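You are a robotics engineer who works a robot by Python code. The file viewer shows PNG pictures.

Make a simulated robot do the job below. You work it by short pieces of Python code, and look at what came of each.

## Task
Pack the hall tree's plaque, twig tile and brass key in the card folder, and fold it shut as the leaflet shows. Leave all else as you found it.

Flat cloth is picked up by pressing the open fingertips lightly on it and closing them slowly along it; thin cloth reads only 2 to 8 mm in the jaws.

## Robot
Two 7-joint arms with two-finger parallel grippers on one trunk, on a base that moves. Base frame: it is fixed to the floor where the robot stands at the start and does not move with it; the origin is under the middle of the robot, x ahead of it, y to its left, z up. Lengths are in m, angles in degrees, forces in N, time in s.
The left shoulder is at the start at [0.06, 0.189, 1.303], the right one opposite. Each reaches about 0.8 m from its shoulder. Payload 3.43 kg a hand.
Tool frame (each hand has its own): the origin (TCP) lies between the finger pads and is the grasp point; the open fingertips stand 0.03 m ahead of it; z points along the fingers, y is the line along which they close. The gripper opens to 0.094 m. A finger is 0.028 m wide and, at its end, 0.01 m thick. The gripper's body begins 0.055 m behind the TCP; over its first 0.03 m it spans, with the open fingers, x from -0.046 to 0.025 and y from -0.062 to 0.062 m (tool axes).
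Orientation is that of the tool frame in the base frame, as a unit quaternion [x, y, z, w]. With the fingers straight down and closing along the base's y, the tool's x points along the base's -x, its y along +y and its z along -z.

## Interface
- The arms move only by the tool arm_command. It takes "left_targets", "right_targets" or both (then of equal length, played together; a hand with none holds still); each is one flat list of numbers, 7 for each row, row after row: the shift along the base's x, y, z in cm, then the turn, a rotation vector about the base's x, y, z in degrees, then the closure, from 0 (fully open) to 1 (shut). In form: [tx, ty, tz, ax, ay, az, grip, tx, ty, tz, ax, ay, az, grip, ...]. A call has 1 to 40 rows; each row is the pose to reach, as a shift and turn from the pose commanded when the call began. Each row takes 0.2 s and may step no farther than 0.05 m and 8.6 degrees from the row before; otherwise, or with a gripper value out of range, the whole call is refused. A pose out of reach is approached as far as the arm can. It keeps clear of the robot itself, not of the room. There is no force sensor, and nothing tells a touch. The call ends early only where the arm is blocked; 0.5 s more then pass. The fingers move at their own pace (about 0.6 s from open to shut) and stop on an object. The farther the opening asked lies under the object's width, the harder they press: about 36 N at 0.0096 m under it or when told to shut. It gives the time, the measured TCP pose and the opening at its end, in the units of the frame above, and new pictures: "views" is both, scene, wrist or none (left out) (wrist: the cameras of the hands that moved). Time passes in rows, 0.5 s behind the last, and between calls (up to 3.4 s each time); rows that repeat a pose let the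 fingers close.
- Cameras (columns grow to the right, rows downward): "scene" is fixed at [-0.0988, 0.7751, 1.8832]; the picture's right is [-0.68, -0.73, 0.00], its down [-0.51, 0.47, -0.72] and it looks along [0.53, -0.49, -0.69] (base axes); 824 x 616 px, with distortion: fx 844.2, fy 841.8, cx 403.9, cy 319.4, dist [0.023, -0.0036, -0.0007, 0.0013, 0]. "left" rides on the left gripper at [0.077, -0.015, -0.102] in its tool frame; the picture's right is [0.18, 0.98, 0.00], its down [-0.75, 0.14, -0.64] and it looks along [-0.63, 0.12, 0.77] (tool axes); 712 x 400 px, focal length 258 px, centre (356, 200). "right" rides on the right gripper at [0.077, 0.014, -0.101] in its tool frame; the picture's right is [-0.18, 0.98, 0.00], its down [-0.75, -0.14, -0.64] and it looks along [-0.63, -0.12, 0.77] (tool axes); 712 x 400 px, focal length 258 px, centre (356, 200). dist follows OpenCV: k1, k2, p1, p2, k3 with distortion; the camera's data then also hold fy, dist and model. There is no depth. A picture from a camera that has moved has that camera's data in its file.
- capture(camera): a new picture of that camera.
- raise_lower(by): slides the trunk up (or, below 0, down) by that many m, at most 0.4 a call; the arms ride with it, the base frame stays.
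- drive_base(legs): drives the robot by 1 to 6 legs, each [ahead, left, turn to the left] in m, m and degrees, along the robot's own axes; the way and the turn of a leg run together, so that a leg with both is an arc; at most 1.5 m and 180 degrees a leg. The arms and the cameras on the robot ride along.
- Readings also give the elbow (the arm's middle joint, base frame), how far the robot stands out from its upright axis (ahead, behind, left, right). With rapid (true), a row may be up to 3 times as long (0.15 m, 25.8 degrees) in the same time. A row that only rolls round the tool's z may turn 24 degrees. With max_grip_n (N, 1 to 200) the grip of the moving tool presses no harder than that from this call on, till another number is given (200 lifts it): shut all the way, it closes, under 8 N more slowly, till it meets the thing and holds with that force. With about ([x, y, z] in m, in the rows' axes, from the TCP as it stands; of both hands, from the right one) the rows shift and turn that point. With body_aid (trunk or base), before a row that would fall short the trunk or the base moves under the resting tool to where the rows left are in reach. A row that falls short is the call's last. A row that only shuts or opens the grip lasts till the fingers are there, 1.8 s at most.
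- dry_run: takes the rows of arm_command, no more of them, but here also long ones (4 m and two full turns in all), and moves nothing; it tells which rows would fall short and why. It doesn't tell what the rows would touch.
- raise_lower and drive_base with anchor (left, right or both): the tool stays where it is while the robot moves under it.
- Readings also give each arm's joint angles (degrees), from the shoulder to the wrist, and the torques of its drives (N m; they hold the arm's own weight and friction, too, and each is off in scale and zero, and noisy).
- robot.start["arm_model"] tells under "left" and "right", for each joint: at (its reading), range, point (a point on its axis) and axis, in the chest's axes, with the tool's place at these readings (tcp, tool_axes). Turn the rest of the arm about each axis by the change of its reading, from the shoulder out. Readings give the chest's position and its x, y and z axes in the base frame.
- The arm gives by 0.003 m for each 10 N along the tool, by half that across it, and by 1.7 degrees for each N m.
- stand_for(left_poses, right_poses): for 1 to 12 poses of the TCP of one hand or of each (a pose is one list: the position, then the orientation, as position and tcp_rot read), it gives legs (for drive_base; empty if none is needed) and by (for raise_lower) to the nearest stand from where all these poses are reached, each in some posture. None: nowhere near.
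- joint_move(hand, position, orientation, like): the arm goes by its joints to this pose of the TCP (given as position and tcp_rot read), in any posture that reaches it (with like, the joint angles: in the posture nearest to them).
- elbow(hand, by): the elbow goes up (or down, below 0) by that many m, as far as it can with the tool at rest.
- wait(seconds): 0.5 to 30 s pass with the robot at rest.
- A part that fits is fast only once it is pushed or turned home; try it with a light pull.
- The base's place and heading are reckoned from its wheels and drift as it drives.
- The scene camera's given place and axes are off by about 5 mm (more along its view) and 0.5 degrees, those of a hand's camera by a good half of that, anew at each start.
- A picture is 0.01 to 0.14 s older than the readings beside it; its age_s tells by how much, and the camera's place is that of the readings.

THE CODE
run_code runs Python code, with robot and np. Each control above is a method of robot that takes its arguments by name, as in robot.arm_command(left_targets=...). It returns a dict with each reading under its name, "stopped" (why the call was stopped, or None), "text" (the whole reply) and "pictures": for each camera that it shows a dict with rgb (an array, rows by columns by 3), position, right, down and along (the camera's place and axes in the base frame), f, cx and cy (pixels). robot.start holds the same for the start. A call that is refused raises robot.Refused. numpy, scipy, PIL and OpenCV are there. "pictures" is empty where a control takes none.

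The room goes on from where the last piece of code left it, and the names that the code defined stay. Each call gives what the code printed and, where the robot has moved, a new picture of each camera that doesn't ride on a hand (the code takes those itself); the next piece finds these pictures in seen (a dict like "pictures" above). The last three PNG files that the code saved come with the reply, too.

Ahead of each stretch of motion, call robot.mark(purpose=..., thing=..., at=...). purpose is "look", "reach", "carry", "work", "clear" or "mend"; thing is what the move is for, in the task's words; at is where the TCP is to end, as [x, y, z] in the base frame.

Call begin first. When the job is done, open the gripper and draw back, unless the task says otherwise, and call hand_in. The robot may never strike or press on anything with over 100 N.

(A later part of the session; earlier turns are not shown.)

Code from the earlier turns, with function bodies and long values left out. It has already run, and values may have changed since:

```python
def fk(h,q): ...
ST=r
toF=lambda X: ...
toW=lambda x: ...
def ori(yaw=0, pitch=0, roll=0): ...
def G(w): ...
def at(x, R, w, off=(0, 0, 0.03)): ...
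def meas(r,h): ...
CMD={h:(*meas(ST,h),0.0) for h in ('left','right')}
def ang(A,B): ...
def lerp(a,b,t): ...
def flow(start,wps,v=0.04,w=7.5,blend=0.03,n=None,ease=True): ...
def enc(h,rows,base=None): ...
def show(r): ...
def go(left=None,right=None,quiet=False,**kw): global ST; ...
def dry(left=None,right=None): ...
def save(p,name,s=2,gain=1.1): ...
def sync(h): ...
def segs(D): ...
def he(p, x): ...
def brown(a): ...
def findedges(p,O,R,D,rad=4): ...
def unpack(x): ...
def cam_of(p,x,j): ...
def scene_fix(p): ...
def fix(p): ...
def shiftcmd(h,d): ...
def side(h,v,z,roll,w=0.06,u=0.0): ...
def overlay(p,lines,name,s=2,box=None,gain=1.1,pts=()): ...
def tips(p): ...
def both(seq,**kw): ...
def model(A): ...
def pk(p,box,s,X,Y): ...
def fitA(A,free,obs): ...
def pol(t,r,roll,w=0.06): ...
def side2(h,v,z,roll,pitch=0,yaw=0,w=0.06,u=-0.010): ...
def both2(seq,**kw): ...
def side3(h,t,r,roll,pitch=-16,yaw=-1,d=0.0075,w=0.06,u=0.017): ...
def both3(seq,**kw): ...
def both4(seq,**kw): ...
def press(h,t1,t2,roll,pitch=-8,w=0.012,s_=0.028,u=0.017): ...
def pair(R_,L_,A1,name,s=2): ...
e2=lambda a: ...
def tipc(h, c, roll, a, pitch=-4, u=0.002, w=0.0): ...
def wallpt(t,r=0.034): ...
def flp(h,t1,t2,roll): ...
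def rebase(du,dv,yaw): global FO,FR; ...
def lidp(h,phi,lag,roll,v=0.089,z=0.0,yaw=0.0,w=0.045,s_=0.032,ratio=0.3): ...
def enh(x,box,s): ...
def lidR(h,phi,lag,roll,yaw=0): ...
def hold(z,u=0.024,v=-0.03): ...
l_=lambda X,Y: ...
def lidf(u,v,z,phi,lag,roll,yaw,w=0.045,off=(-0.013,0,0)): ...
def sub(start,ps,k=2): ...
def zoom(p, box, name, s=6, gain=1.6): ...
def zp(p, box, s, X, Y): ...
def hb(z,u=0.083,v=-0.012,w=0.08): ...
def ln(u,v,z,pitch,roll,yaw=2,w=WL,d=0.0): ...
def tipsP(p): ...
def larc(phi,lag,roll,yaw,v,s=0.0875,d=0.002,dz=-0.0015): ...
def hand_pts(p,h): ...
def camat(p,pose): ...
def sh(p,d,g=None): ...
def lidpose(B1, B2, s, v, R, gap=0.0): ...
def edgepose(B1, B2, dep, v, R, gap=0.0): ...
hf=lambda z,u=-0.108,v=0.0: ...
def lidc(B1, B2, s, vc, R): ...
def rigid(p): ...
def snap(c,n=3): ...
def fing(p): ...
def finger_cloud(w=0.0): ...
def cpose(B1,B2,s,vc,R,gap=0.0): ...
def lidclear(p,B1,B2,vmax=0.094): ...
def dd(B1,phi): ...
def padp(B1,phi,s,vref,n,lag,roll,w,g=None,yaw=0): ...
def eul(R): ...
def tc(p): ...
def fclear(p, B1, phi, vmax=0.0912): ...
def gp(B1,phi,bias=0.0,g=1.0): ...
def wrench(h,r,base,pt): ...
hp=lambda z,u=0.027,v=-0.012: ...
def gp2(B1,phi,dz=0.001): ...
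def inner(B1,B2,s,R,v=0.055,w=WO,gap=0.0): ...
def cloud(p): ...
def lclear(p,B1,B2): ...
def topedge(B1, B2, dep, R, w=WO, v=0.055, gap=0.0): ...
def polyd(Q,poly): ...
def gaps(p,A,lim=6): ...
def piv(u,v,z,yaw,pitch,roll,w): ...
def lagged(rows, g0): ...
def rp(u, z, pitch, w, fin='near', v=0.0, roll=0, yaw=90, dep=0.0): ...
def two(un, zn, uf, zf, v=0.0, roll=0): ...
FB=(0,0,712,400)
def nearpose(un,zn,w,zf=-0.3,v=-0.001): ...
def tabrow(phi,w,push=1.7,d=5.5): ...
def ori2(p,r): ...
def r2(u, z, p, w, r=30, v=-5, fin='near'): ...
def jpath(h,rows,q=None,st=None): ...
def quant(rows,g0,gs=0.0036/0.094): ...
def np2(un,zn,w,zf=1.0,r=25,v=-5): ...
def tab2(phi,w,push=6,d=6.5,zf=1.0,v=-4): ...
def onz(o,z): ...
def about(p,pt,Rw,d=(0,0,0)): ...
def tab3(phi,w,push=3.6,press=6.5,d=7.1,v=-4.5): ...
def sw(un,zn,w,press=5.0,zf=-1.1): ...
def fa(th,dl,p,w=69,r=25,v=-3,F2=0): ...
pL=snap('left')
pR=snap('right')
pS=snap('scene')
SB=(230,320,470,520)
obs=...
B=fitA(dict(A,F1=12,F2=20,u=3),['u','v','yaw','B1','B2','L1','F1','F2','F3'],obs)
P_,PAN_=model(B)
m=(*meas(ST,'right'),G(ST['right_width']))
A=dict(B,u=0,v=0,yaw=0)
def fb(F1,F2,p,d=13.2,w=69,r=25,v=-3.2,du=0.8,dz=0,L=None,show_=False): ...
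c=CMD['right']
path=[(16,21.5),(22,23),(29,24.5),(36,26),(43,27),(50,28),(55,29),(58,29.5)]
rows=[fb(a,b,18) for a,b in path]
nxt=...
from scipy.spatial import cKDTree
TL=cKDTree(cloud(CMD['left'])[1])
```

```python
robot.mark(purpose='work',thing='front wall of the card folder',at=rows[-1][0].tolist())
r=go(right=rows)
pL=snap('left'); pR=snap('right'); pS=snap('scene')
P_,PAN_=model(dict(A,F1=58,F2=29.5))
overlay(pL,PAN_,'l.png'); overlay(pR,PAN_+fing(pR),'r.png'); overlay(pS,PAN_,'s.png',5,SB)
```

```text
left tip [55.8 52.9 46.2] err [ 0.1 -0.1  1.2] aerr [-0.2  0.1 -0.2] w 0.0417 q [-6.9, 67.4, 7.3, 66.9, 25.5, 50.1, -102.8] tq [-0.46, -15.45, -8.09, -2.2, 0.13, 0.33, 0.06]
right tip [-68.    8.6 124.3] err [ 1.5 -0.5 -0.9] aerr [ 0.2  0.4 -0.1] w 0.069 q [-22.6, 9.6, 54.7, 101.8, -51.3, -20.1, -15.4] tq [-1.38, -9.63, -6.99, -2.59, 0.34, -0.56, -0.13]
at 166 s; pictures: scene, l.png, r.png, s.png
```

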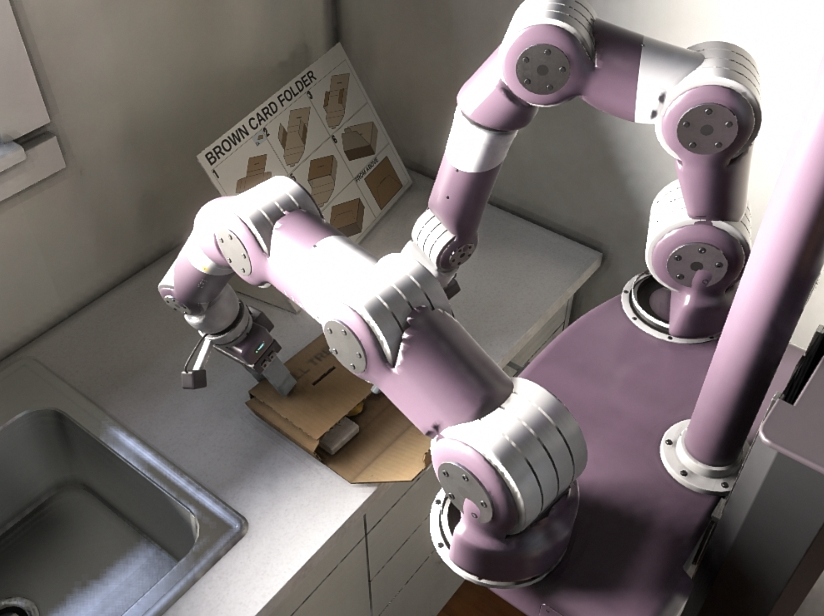

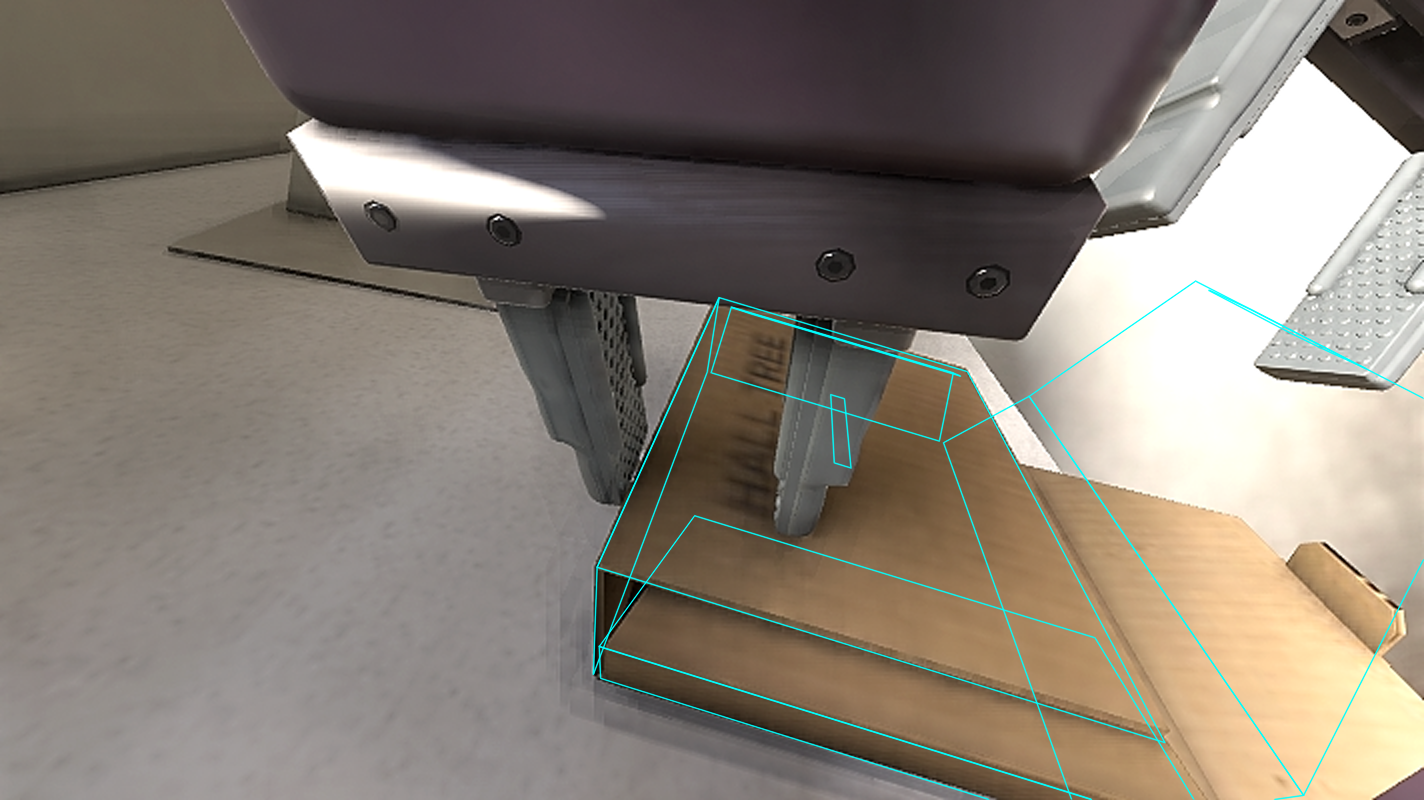

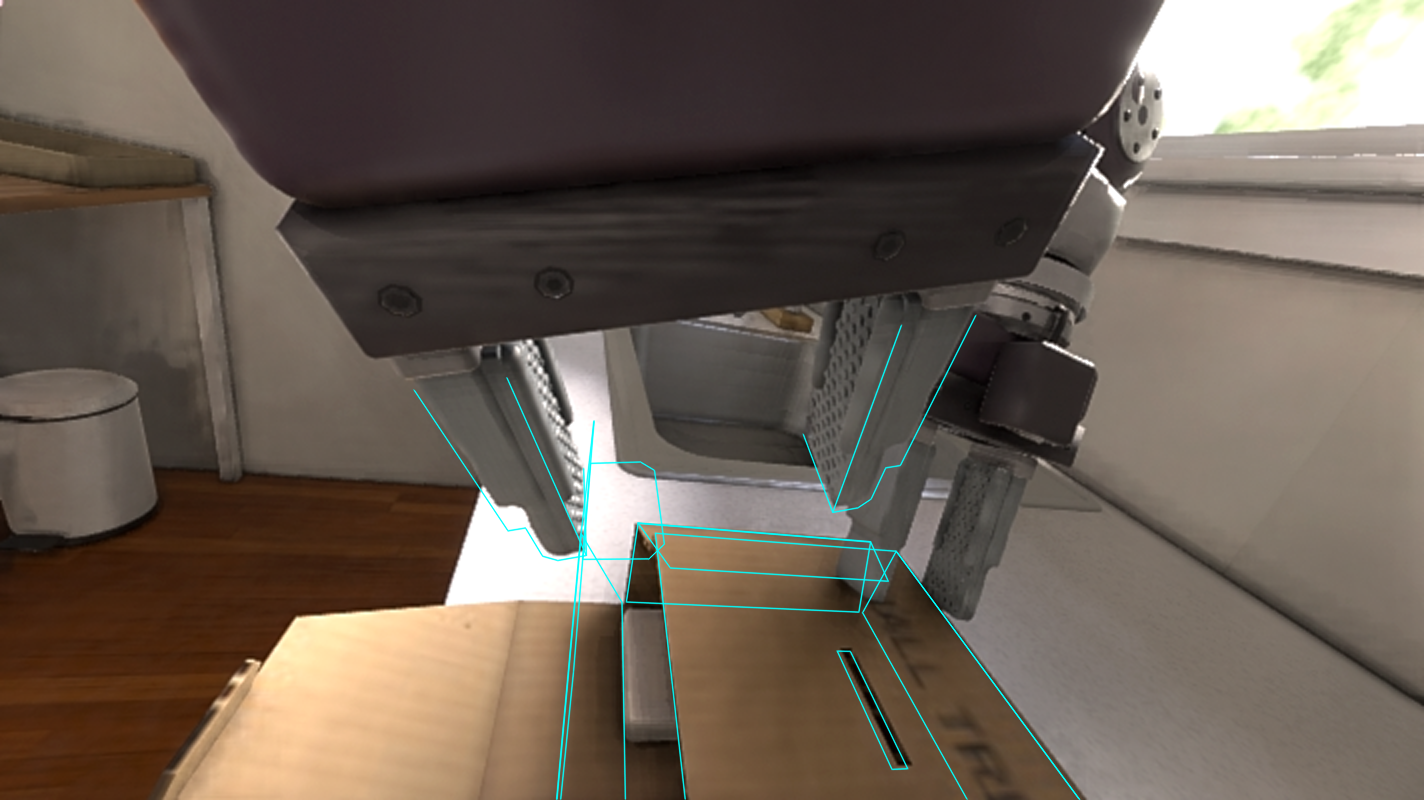

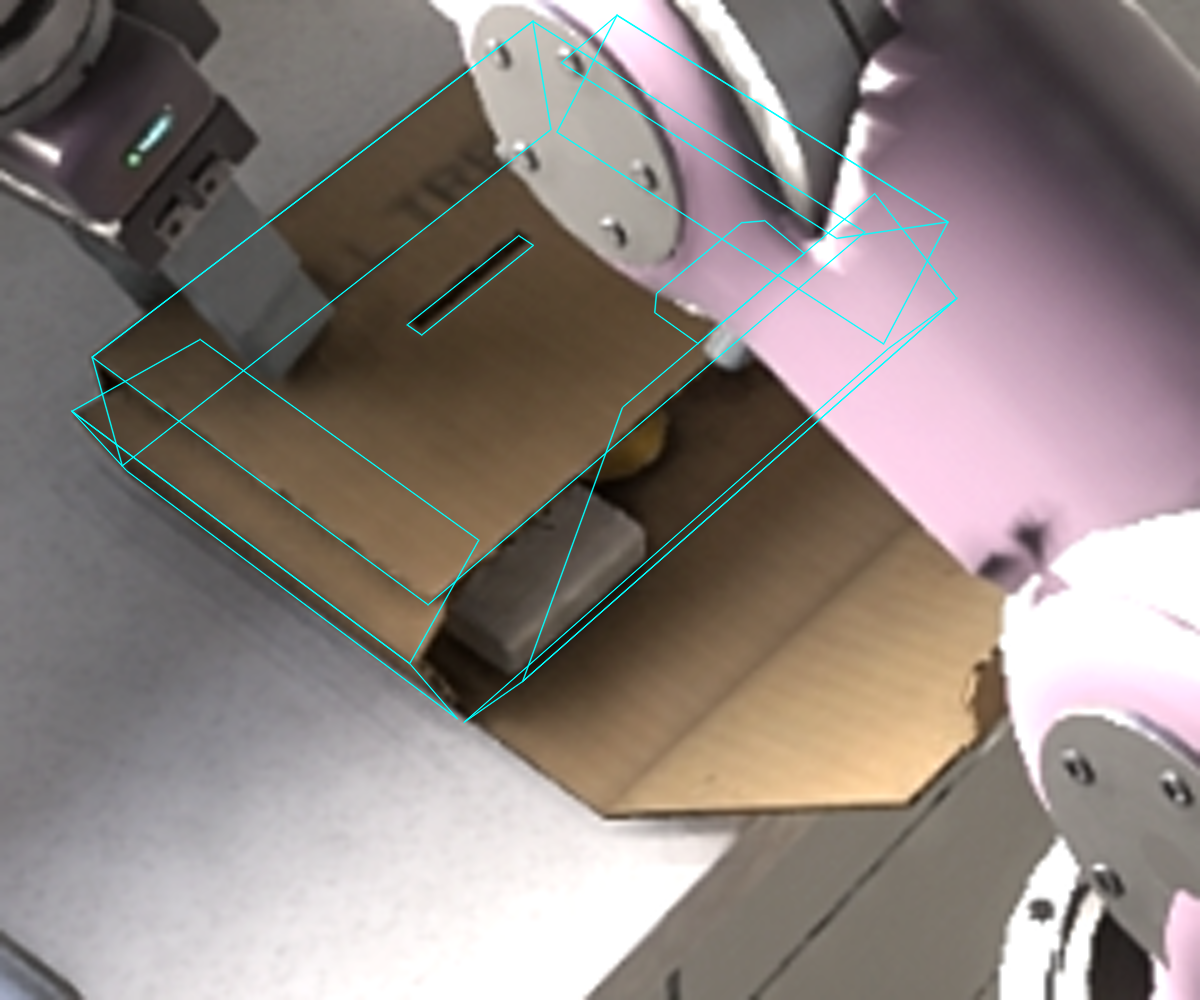

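```python
obs=[('F1l',pk(pS,SB,5,607,818)),('F2l',pk(pS,SB,5,909,803)),('L1b',pk(pS,SB,5,74,412)),('B1l',pk(pS,SB,5,93,355)),('L1f',pk(pS,SB,5,412,665)),
('F2l',pk(pR,FB,2,297,618)),('F1l',pk(pR,FB,2,518,601)),('T2l',pk(pR,FB,2,248,661)),
('B0l',pk(pL,FB,2,597,677)),('B1l',pk(pL,FB,2,598,567)),('L1b',pk(pL,FB,2,604,648)),('T2r',pk(pL,FB,2,1323,543)),('T2l',pk(pL,FB,2,1402,608)),('F2r',pk(pL,FB,2,1239,517)),('B2l',pk(pL,FB,2,1168,740)),('B2r',pk(pL,FB,2,966,372))]
B=fitA(dict(A,F1=2,F2=17),['u','v','yaw','B1','B2','L1','F1','F2','F3'],obs)
rebase(B['u'],B['v'],B['yaw']); A=dict(B,u=0,v=0,yaw=0)
P_,PAN_=model(A); print({k:(P_[k]*1000).round(1) for k in['T2l','T0l','F1l','B2l','S0l','S1l']})
print('edge',onz(pk(pS,SB,5,737,822),-0.002),onz(pk(pS,SB,5,585,998),-0.002),onz(pk(pR,FB,2,445,604),-0.002))
overlay(pR,PAN_+fing(pR),'r.png'); zoom(pR,(560,500,1000,800),'a.png',6,1.6)
```

```text
{'u': 0.0, 'v': -0.6, 'yaw': 0.7, 'B1': 84.7, 'B2': 95.5, 'L1': 70.5, 'F1': -0.9, 'F2': 22.6, 'F3': 82.2} res [-1.2 -0.1 -0.6  0.5 -0.   0.3  0.1  0.9  1.  -0.6  0.8  0.5 -0.5 -0.5
 -0.2  1.3  0.3  0.3 -1.6 -1.2 -0.2 -0.3  0.9  1.2 -0.5 -2.7  0.4  0.3
  1.1  1.2  0.9  1.2]
{'T2l': array([-190.8,   17. ,   46.5]), 'T0l': array([-195.4,   21.3,   28. ]), 'F1l': array([-120.5,   91.2,   -1.8]), 'B2l': array([-61.7,  91.2,  44.3]), 'S0l': array([15.1, 23.2, 44.6]), 'S1l': array([ 9.1, 23.2, 44.6])}
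edge [-150.    68.2] [-156.   135.8] [-153.7   88.6]
at 166 s; pictures: r.png, a.png
```

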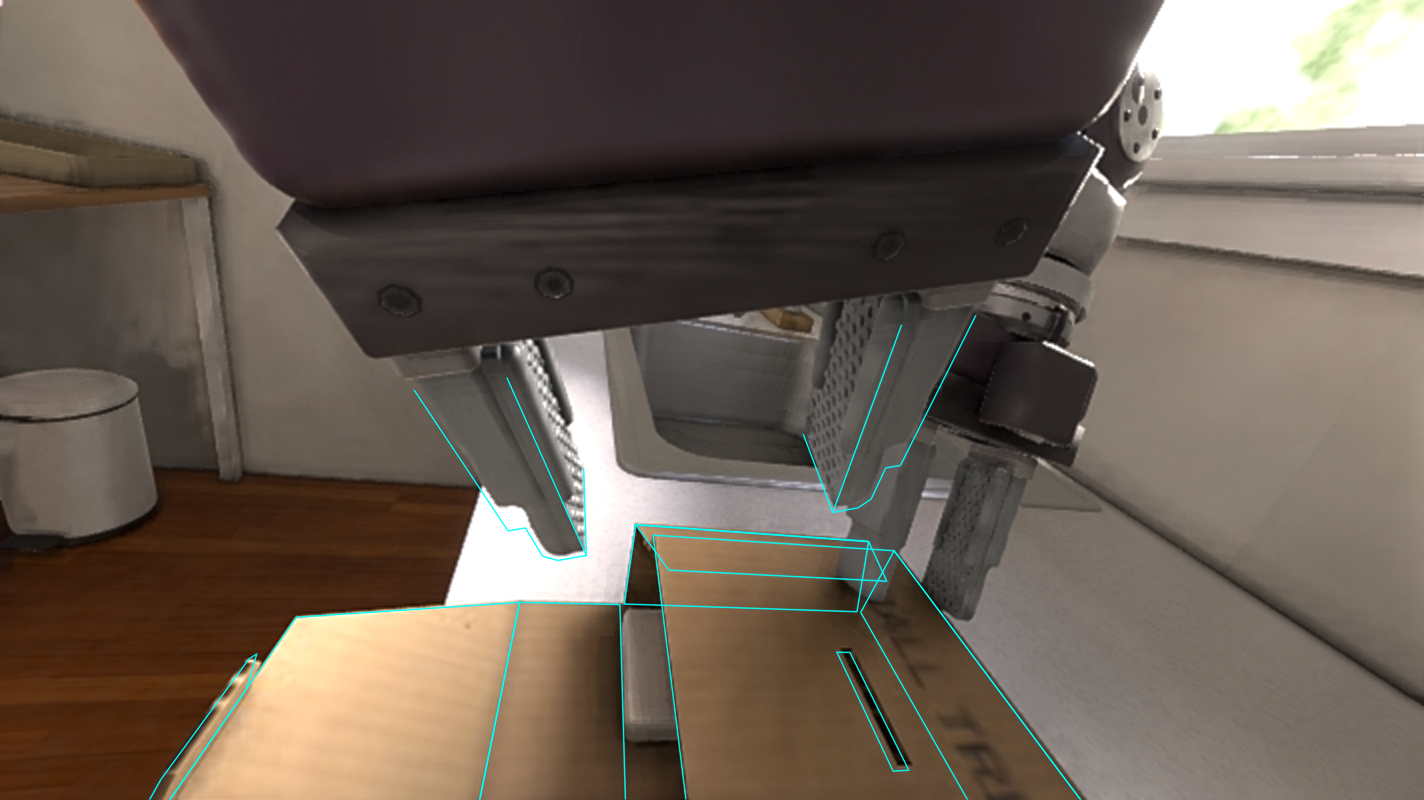

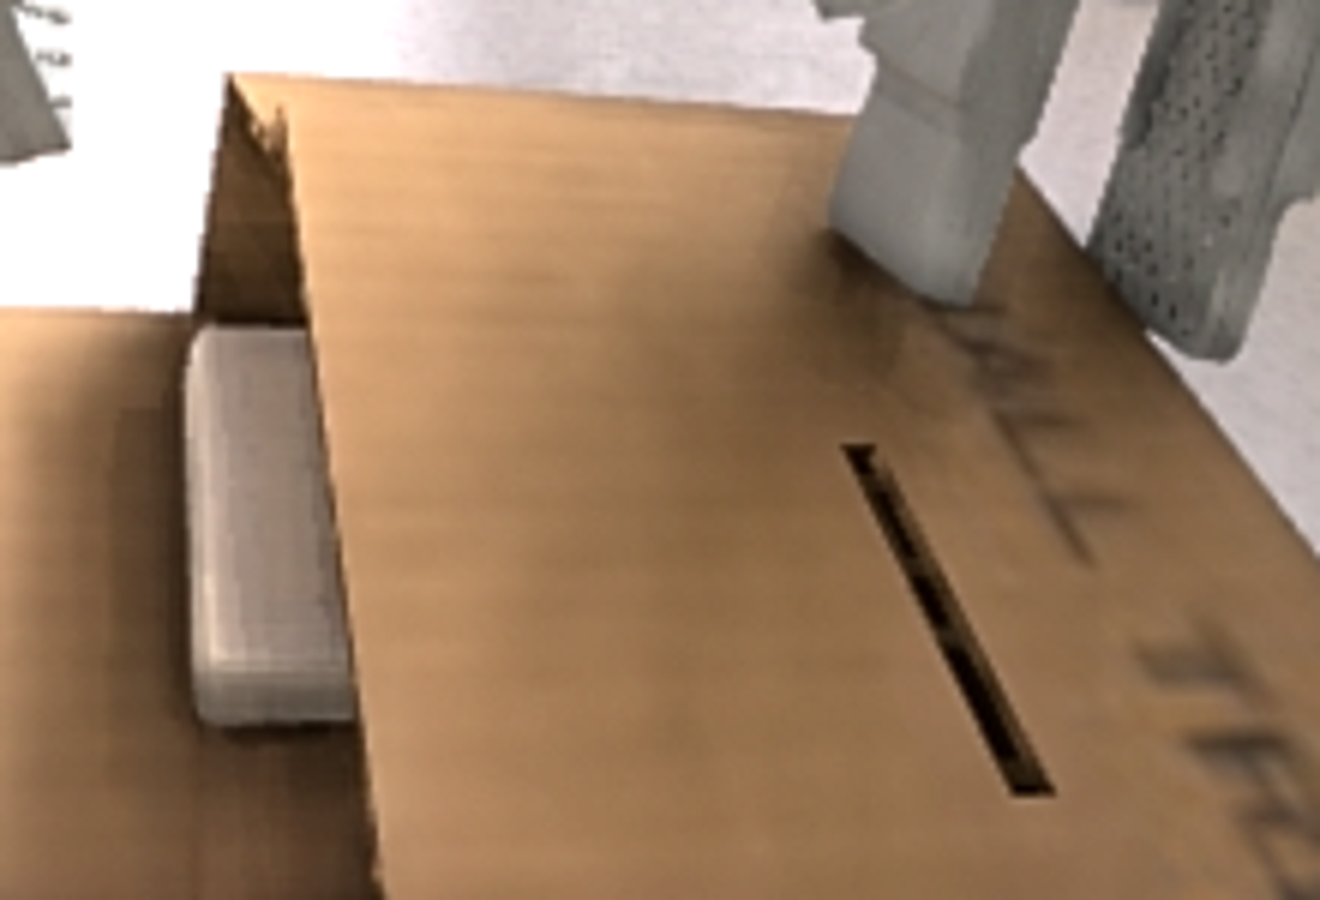

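```python
DD=58.4; W=78
c=CMD['right']
g=lambda F1,F2,p,du=0.8,w=W,**k: fb(F1,F2,p,d=DD,w=w,v=k.pop('v',0),du=du,**k)
e0=g(0,22,23,du=-6)
def pv(dep,p,gap):
    C=np.array([-196.6-gap,27.5]); X=C+dep*np.array([np.sin(np.radians(p)),-np.cos(np.radians(p))]); return r2(X[0],X[1],p,W,25,0)
wp=[r2(-170,85,14,W,25,-1),r2(-209,58,12,W,25,0),pv(5,13,11),pv(35,19,9),e0]
RA=quant(flow(c,wp,v=0.03,w=6,blend=0.015),c[2])
for p in RA: print(tc(p),gaps(p,A,9))
path=[(0,22,23,-1),(3,28,23,.8),(7,36,23,.8),(11,45,23,.8),(14,53,23,1.2),(18,53.5,23,3),(23,54,23,4.5),(28,54.5,22.5,6),(32,55,22,6.5),(34,55,22,6.5)]
RB=[g(*x) for x in path]
for p,x in zip(RB,path): print(x,tipsP(p)[6].round(1),gaps(p,dict(A,F1=x[0],F2=x[1]),9))
nx=[(42,55,21,6.5),(52,56,19,6.5),(62,57,17,6.5),(72,58,15,6.5),(82,59,12,6.5),(88,62,9,6.5),(86,78,5,6.5)]
RC=[g(*x) for x in nx]
for p,x in zip(RC,nx): print(x,tipsP(p)[6].round(1),gaps(p,dict(A,F1=x[0],F2=x[1],u=5,B1=90,B2=90),9),round(TL.query(cloud(p)[1])[0].min()*1000))
dry(right=RA+RB+RC)
```

```text
[-81.7  10.6 120.3] {'zmin': 102.6}
[-106.7   10.9  110.5] {'zmin': 93.1}
[-131.3   11.2  100. ] {'zmin': 83.7}
[-153.5   11.8   85.3] {'zmin': 69.4}
[-170.2   12.2   65.9] {'zmin': 50.5}
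[-169.2   12.2   40.1] {'zmin': 23.9}
[-160.7   12.2   16.7] {'F2+': 8.4, 'T+': 8.4, 'zmin': -2.9}
[-150.7   12.2    1.6] {'F2+': 6.2, 'T+': 6.2, 'zmin': -20.6}
[-145.9   12.2   -4.7] {'F1-': 5.9, 'F2+': 5.2, 'T+': 5.2, 'zmin': -27.9}
(0, 22, 23, -1) [-174.4   -0.5  -25.4] {'F1-': 5.3, 'F2+': 1.2, 'T+': 1.2, 'zmin': -27.9}
(3, 28, 23, 0.8) [-167.    -0.5  -11.3] {'F2+': -0.4, 'T+': -0.4, 'zmin': -13.8}
(7, 36, 23, 0.8) [-156.6   -0.5    5.9] {'F2+': -0.5, 'T+': -0.5, 'zmin': 3.3}
(11, 45, 23, 0.8) [-142.2   -0.5   21.4] {'F2+': -0.6, 'T+': -0.6, 'zmin': 18.9}
(14, 53, 23, 1.2) [-127.7   -0.5   31.6] {'F2+': -0.9, 'T+': -0.9, 'zmin': 29.0}
(18, 53.5, 23, 3) [-123.2   -0.5   35.6] {'F2+': -1.0, 'T+': 1.8, 'zmin': 33.1}
(23, 54, 23, 4.5) [-118.1   -0.5   40.4] {'F2+': -1.0, 'T+': 5.8, 'zmin': 37.8}
(28, 54.5, 22.5, 6) [-112.6   -0.5   44.8] {'F2+': -1.0, 'zmin': 42.3}
(32, 55, 22, 6.5) [-108.6   -0.5   48. ] {'F2+': -1.0, 'zmin': 45.6}
(34, 55, 22, 6.5) [-106.8   -0.5   49.5] {'F2+': -1.0, 'zmin': 47.1}
(42, 55, 21, 6.5) [-99.4  -0.5  54.9] {'F2+': -0.9, 'zmin': 52.6} 58
(52, 56, 19, 6.5) [-88.7  -0.5  60.1] {'F2+': -0.9, 'zmin': 58.0} 49
(62, 57, 17, 6.5) [-77.3  -0.5  63.2] {'F2+': -0.7, 'zmin': 61.3} 40
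(72, 58, 15, 6.5) [-65.7  -0.5  64.2] {'F2+': -0.9, 'zmin': 62.6} 32
(82, 59, 12, 6.5) [-54.   -0.5  63.2] {'F2+': -0.9, 'zmin': 61.9} 27
(88, 62, 9, 6.5) [-46.7  -0.5  60.7] {'F2+': -0.7, 'zmin': 59.8} 24
(86, 78, 5, 6.5) [-46.   -0.5  55.6] {'F2+': -0.4, 'zmin': 55.2} 21
every row is in reach
at 166 s; pictures: scene
```

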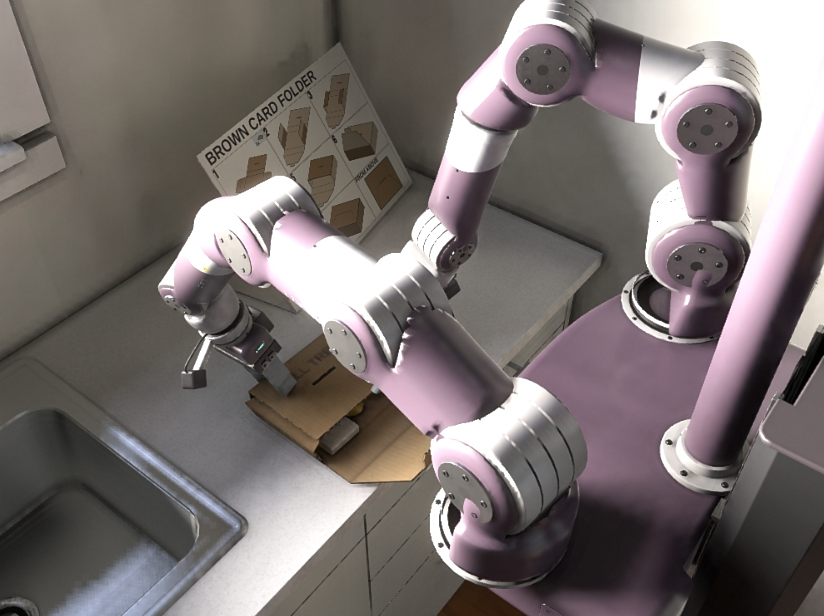

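```python
robot.mark(purpose='mend',thing='front wall of the card folder',at=RB[-1][0].tolist())
path=[(0,22,23,-1),(2,26,23,.8),(4.5,31,23,.8),(7.5,37,23,.8),(10,43,23,.8),(12.3,48.5,23,.8),(14,53,23,1.2),(18,53.5,23,3),(23,54,23,4.5),(28,54.5,22.5,6),(32,55,22,6.5),(34,55,22,6.5)]
RB=[g(*x) for x in path]
r=go(right=RA+RB)
pL=snap('left'); pR=snap('right'); pS=snap('scene')
P_,PAN_=model(dict(A,F1=34,F2=55,u=5,B1=90,B2=90))
overlay(pL,PAN_,'l.png'); overlay(pR,PAN_+fing(pR),'r.png'); overlay(pS,PAN_,'s.png',5,SB)
```

```text
left tip [57.  52.8 46.2] err [ 0.5 -0.   1.2] aerr [-0.2 -0.1 -0.2] w 0.0417 q [-6.8, 67.2, 7.3, 67.0, 25.4, 50.2, -102.7] tq [-1.11, -15.42, -7.78, -1.53, 0.22, 0.69, -0.02]
right tip [-73.5  11.5  68.4] err [-0.5 -0.7 -1.1] aerr [-0.2  0.   0.2] w 0.0781 q [-24.5, 12.0, 69.3, 90.7, -31.6, -25.7, -36.3] tq [-0.71, -10.53, -8.02, -3.51, 0.49, -1.35, -0.13]
at 170 s; pictures: scene, l.png, r.png, s.png
```

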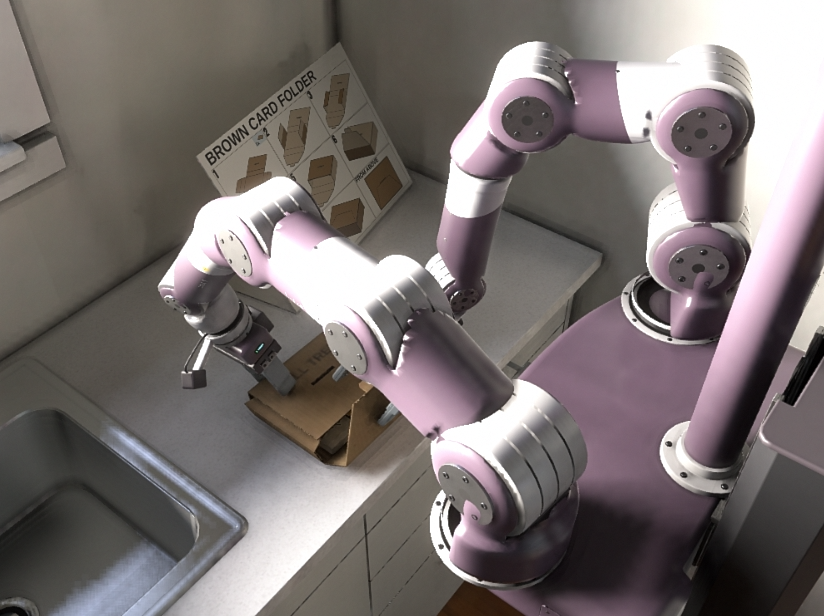

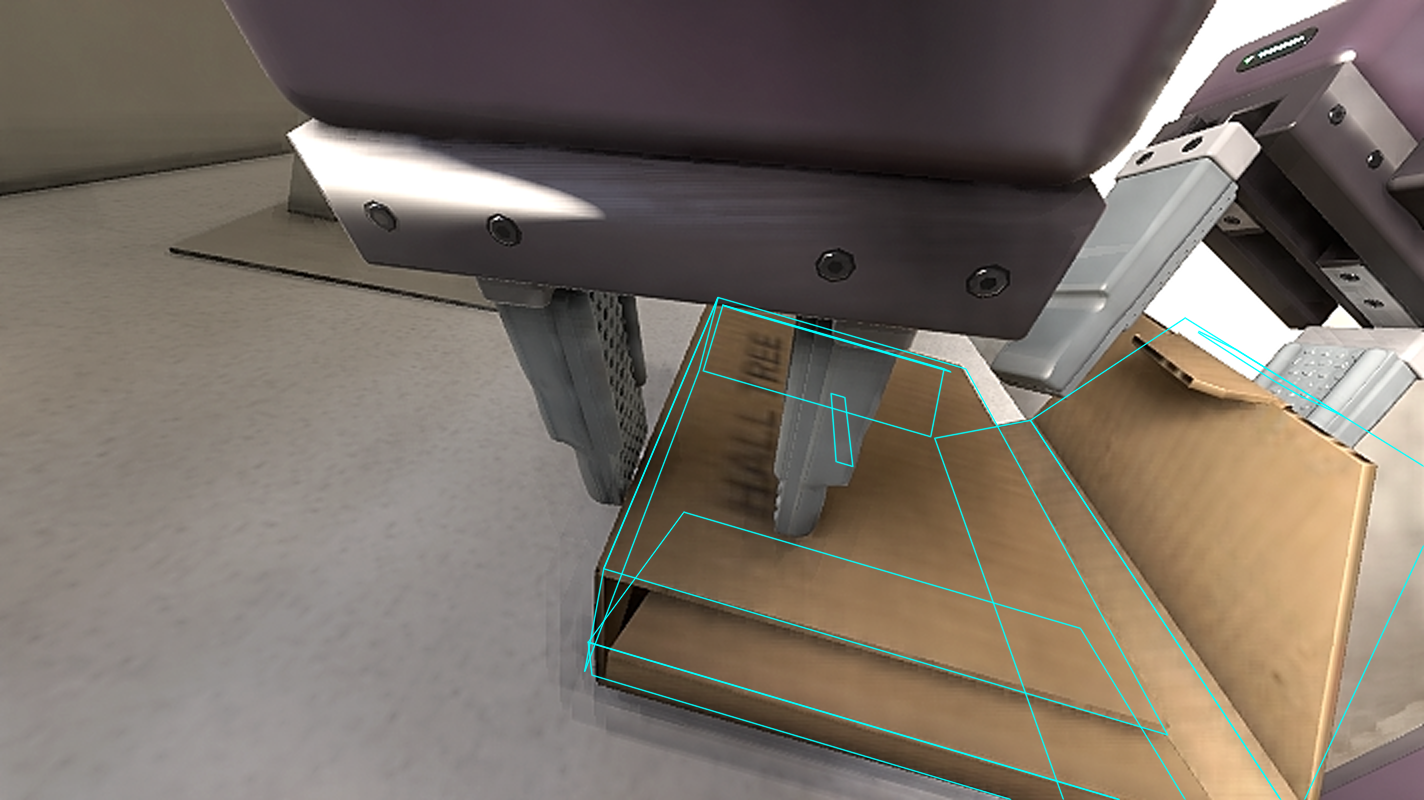

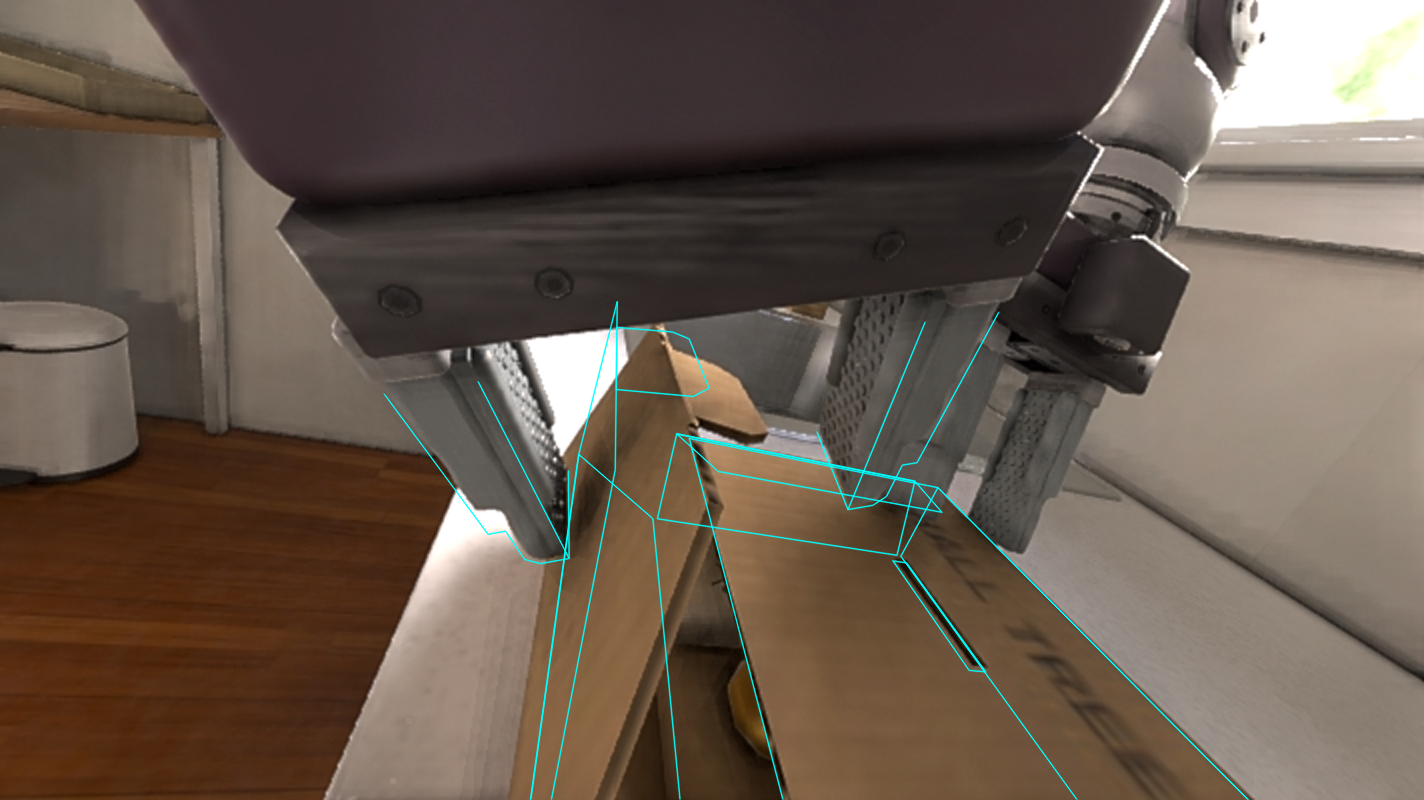

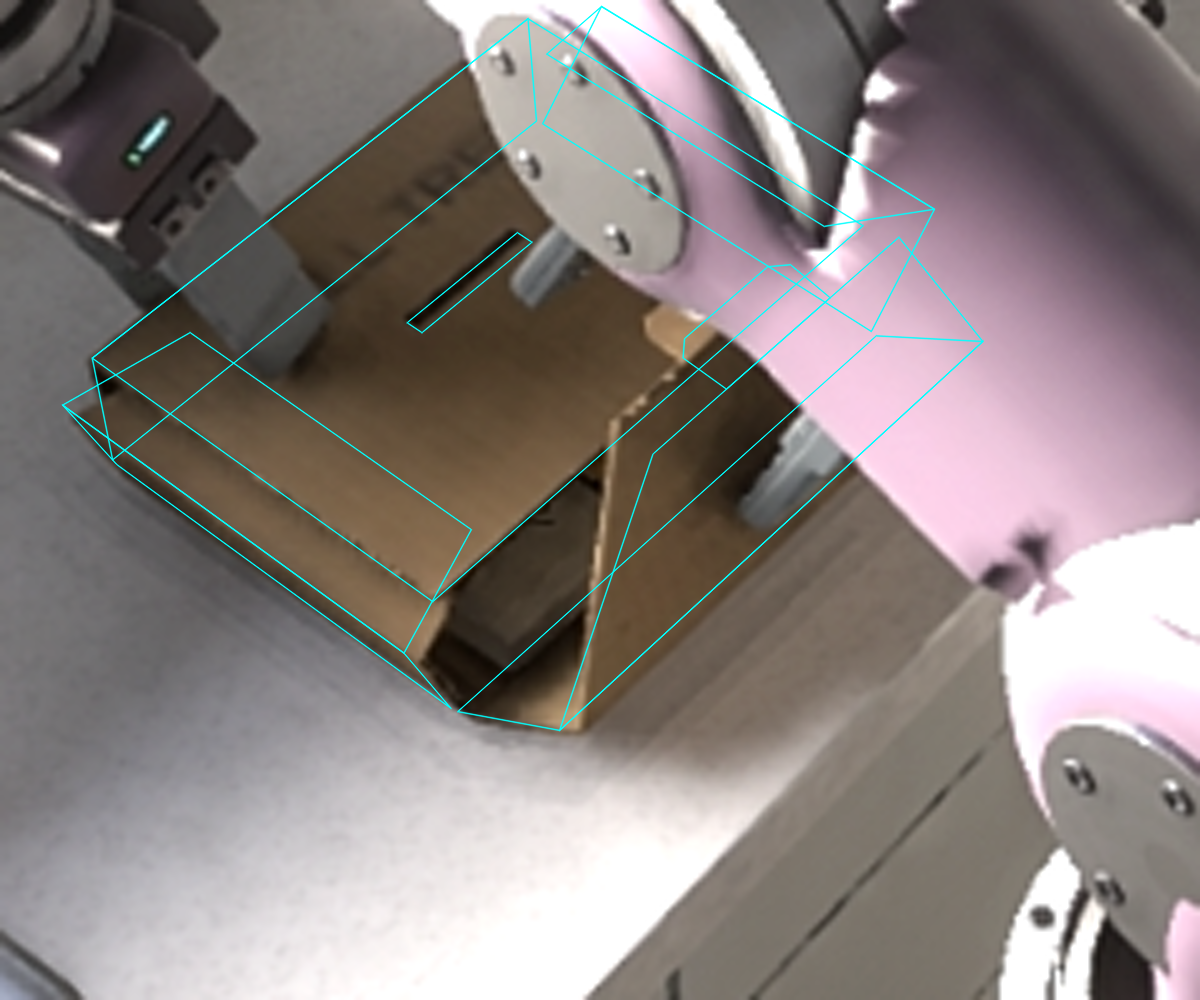

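```python
obs=[('F1l',pk(pS,SB,5,577,727)),('F2l',pk(pS,SB,5,613,421)),('L1b',pk(pS,SB,5,73,414)),('B1l',pk(pS,SB,5,91,357)),('L1f',pk(pS,SB,5,419,659)),
('F2r',pk(pR,FB,2,716,512)),('T2r',pk(pR,FB,2,766,432)),('T0r',pk(pR,FB,2,697,423)),('F1l',pk(pR,FB,2,567,458)),
('B0l',pk(pL,FB,2,598,682)),('B1l',pk(pL,FB,2,598,570)),('L1b',pk(pL,FB,2,606,653)),('T2r',pk(pL,FB,2,1135,338)),('T2l',pk(pL,FB,2,1191,384)),('F2l',pk(pL,FB,2,1371,464)),('F1r',pk(pL,FB,2,1030,420)),('B2l',pk(pL,FB,2,1166,728)),('B2r',pk(pL,FB,2,962,367))]
B=fitA(dict(A,F1=33,F2=70),['u','v','yaw','B1','B2','L1','F1','F2','F3'],obs)
B2=fitA(B,['u','v','yaw','B1','B2','L1','F1','F2','F3','ry','z'],obs)
rebase(B['u'],B['v'],B['yaw']); A=dict(B,u=0,v=0,yaw=0)
P_,PAN_=model(A); print({k:(P_[k]*1000).round(1) for k in['T2l','T0l','F1l','B2l','S0l','S1l']})
m=(*meas(ST,'right'),G(ST['right_width'])); T=tipsP(m); print(T.round(1)[4:],tipsP(CMD['right'])[6].round(1))
def contact(A,X):
    t=np.radians(A['F1']+A['F2']); P,_=model(A); F=(P['F1l']+P['F1r'])[[0,2]]*500; d=X[[0,2]]-F
    return round(d@[-np.cos(t),np.sin(t)],1),round(d@[-np.sin(t),-np.cos(t)],1)
print('L,off',contact(A,T[6]))
```

```text
{'u': 2.1, 'v': -0.4, 'yaw': 0.9, 'B1': 84.3, 'B2': 95.3, 'L1': 69.9, 'F1': 33.0, 'F2': 69.7, 'F3': 83.3} res [ 0.1  1.8  0.5  1.4 -0.6  0.2 -0.4  0.4 -0.2  0.  -2.6  0.9 -1.8 -2.7
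  2.1  0.6  0.2  1.2  0.1  2.2 -1.4 -0.5  0.   0.2  0.2  0.7 -3.3 -0.4
 -0.  -2.6 -0.7  0.1  0.7  0.6  1.1  1.2]
{'u': 1.7, 'v': -0.7, 'yaw': 0.6, 'B1': 84.2, 'B2': 94.9, 'L1': 70.2, 'F1': 34.6, 'F2': 67.8, 'F3': 83.5, 'ry': 0.1, 'z': -2.4} res [-0.4  1.5  0.3  1.3 -0.1  0.5  0.   0.8 -0.   0.4 -2.1  1.  -1.8 -2.8
  2.2  0.6 -0.7  1.  -0.1  1.9 -1.3 -1.4 -0.   0.2  0.3  0.7 -3.1 -0.3
  0.4 -2.5 -0.7  0.   1.   0.9  0.6  1.1]
{'T2l': array([-75.9,  17. , 102.7]), 'T0l': array([-94.8,  21.3, 104.6]), 'F1l': array([-112.5,   91.2,   26. ]), 'B2l': array([-61.3,  91.2,  45.7]), 'S0l': array([15.5, 23.2, 45.2]), 'S1l': array([ 9.5, 23.2, 45.2])}
[[-3.710e+01 -0.000e+00  7.760e+01]
 [-3.010e+01 -1.000e-01  8.040e+01]
 [-1.095e+02  7.000e-01  4.840e+01]
 [-1.165e+02  8.000e-01  4.560e+01]] [-108.9    1.7   49.5]
L,off (np.float64(22.5), np.float64(2.0))
at 170 s; pictures: none, as the robot has not moved
```

```python
h=lambda F1,F2,p,du=0.0,dz=0,L=22.5,v=1.7,w=W,r=25: fb(F1,F2,p,w=w,v=v,du=du,dz=dz,L=L,r=r)
print(tipsP(h(33,69.7,22))[6].round(1),tipsP(CMD['right'])[6].round(1))
path=[(36,69.7,21.5),(42,69.5,20.5),(49,69,19),(56,69,17.5),(63,69,16),(70,69,14),(77,69,12),(83,69,10),(86.5,69.5,8.5),(88,70,8)]
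rows=[h(*x,du=-0.3,dz=0.8) for x in path]
TL=cKDTree(cloud(CMD['left'])[1])
for p,x in zip(rows,path): print(x,tipsP(p)[6].round(1),gaps(p,dict(A,F1=x[0],F2=x[1]),9),round(TL.query(cloud(p)[1])[0].min()*1000))
dry(right=rows)
robot.mark(purpose='work',thing='front wall of the card folder',at=rows[-1][0].tolist())
r=go(right=rows)
pL=snap('left'); pR=snap('right'); pS=snap('scene')
P_,PAN_=model(dict(A,F1=88,F2=70))
overlay(pL,PAN_,'l.png'); overlay(pR,PAN_+fing(pR),'r.png'); overlay(pS,PAN_,'s.png',5,SB)
```

```text
[-108.4    1.2   48. ] [-108.9    1.7   49.5]
(36, 69.7, 21.5) [-106.1    1.2   50.7] {'F2+': 0.5, 'zmin': 48.3} 62
(42, 69.5, 20.5) [-100.7    1.2   54.1] {'F2+': 0.6, 'zmin': 51.8} 57
(49, 69, 19) [-94.    1.2  57.4] {'F2+': 0.6, 'zmin': 55.3} 51
(56, 69, 17.5) [-86.8   1.2  59.7] {'F2+': 0.7, 'zmin': 57.8} 45
(63, 69, 16) [-79.3   1.2  61.2] {'F2+': 0.8, 'zmin': 59.5} 38
(70, 69, 14) [-71.8   1.2  61.7] {'F2+': 0.8, 'zmin': 60.2} 32
(77, 69, 12) [-64.2   1.2  61.3] {'F2+': 0.8, 'zmin': 60.1} 27
(83, 69, 10) [-57.8   1.2  60.3] {'F2+': 0.8, 'zmin': 59.3} 24
(86.5, 69.5, 8.5) [-54.    1.2  59.2] {'F2+': 0.9, 'zmin': 58.3} 23
(88, 70, 8) [-52.4   1.2  58.5] {'F2+': 0.9, 'zmin': 57.8} 22
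every row is in reach
left tip [55.2 52.3 46.2] err [ 0.1 -0.1  1.2] aerr [-0.3  0.1 -0. ] w 0.0418 q [-6.9, 67.0, 7.3, 67.2, 25.5, 50.2, -102.7] tq [-0.84, -14.98, -7.84, -2.07, 0.11, 0.56, -0.02]
right tip [-15.9  13.   71.3] err [-1.1 -1.1  1.5] aerr [0.4 0.3 0.1] w 0.078 q [-16.7, 43.1, 23.1, 98.7, -89.6, -21.9, 18.2] tq [0.02, -13.68, -7.01, -2.96, 0.33, -0.07, -0.16]
at 173 s; pictures: scene, l.png, r.png, s.png
```

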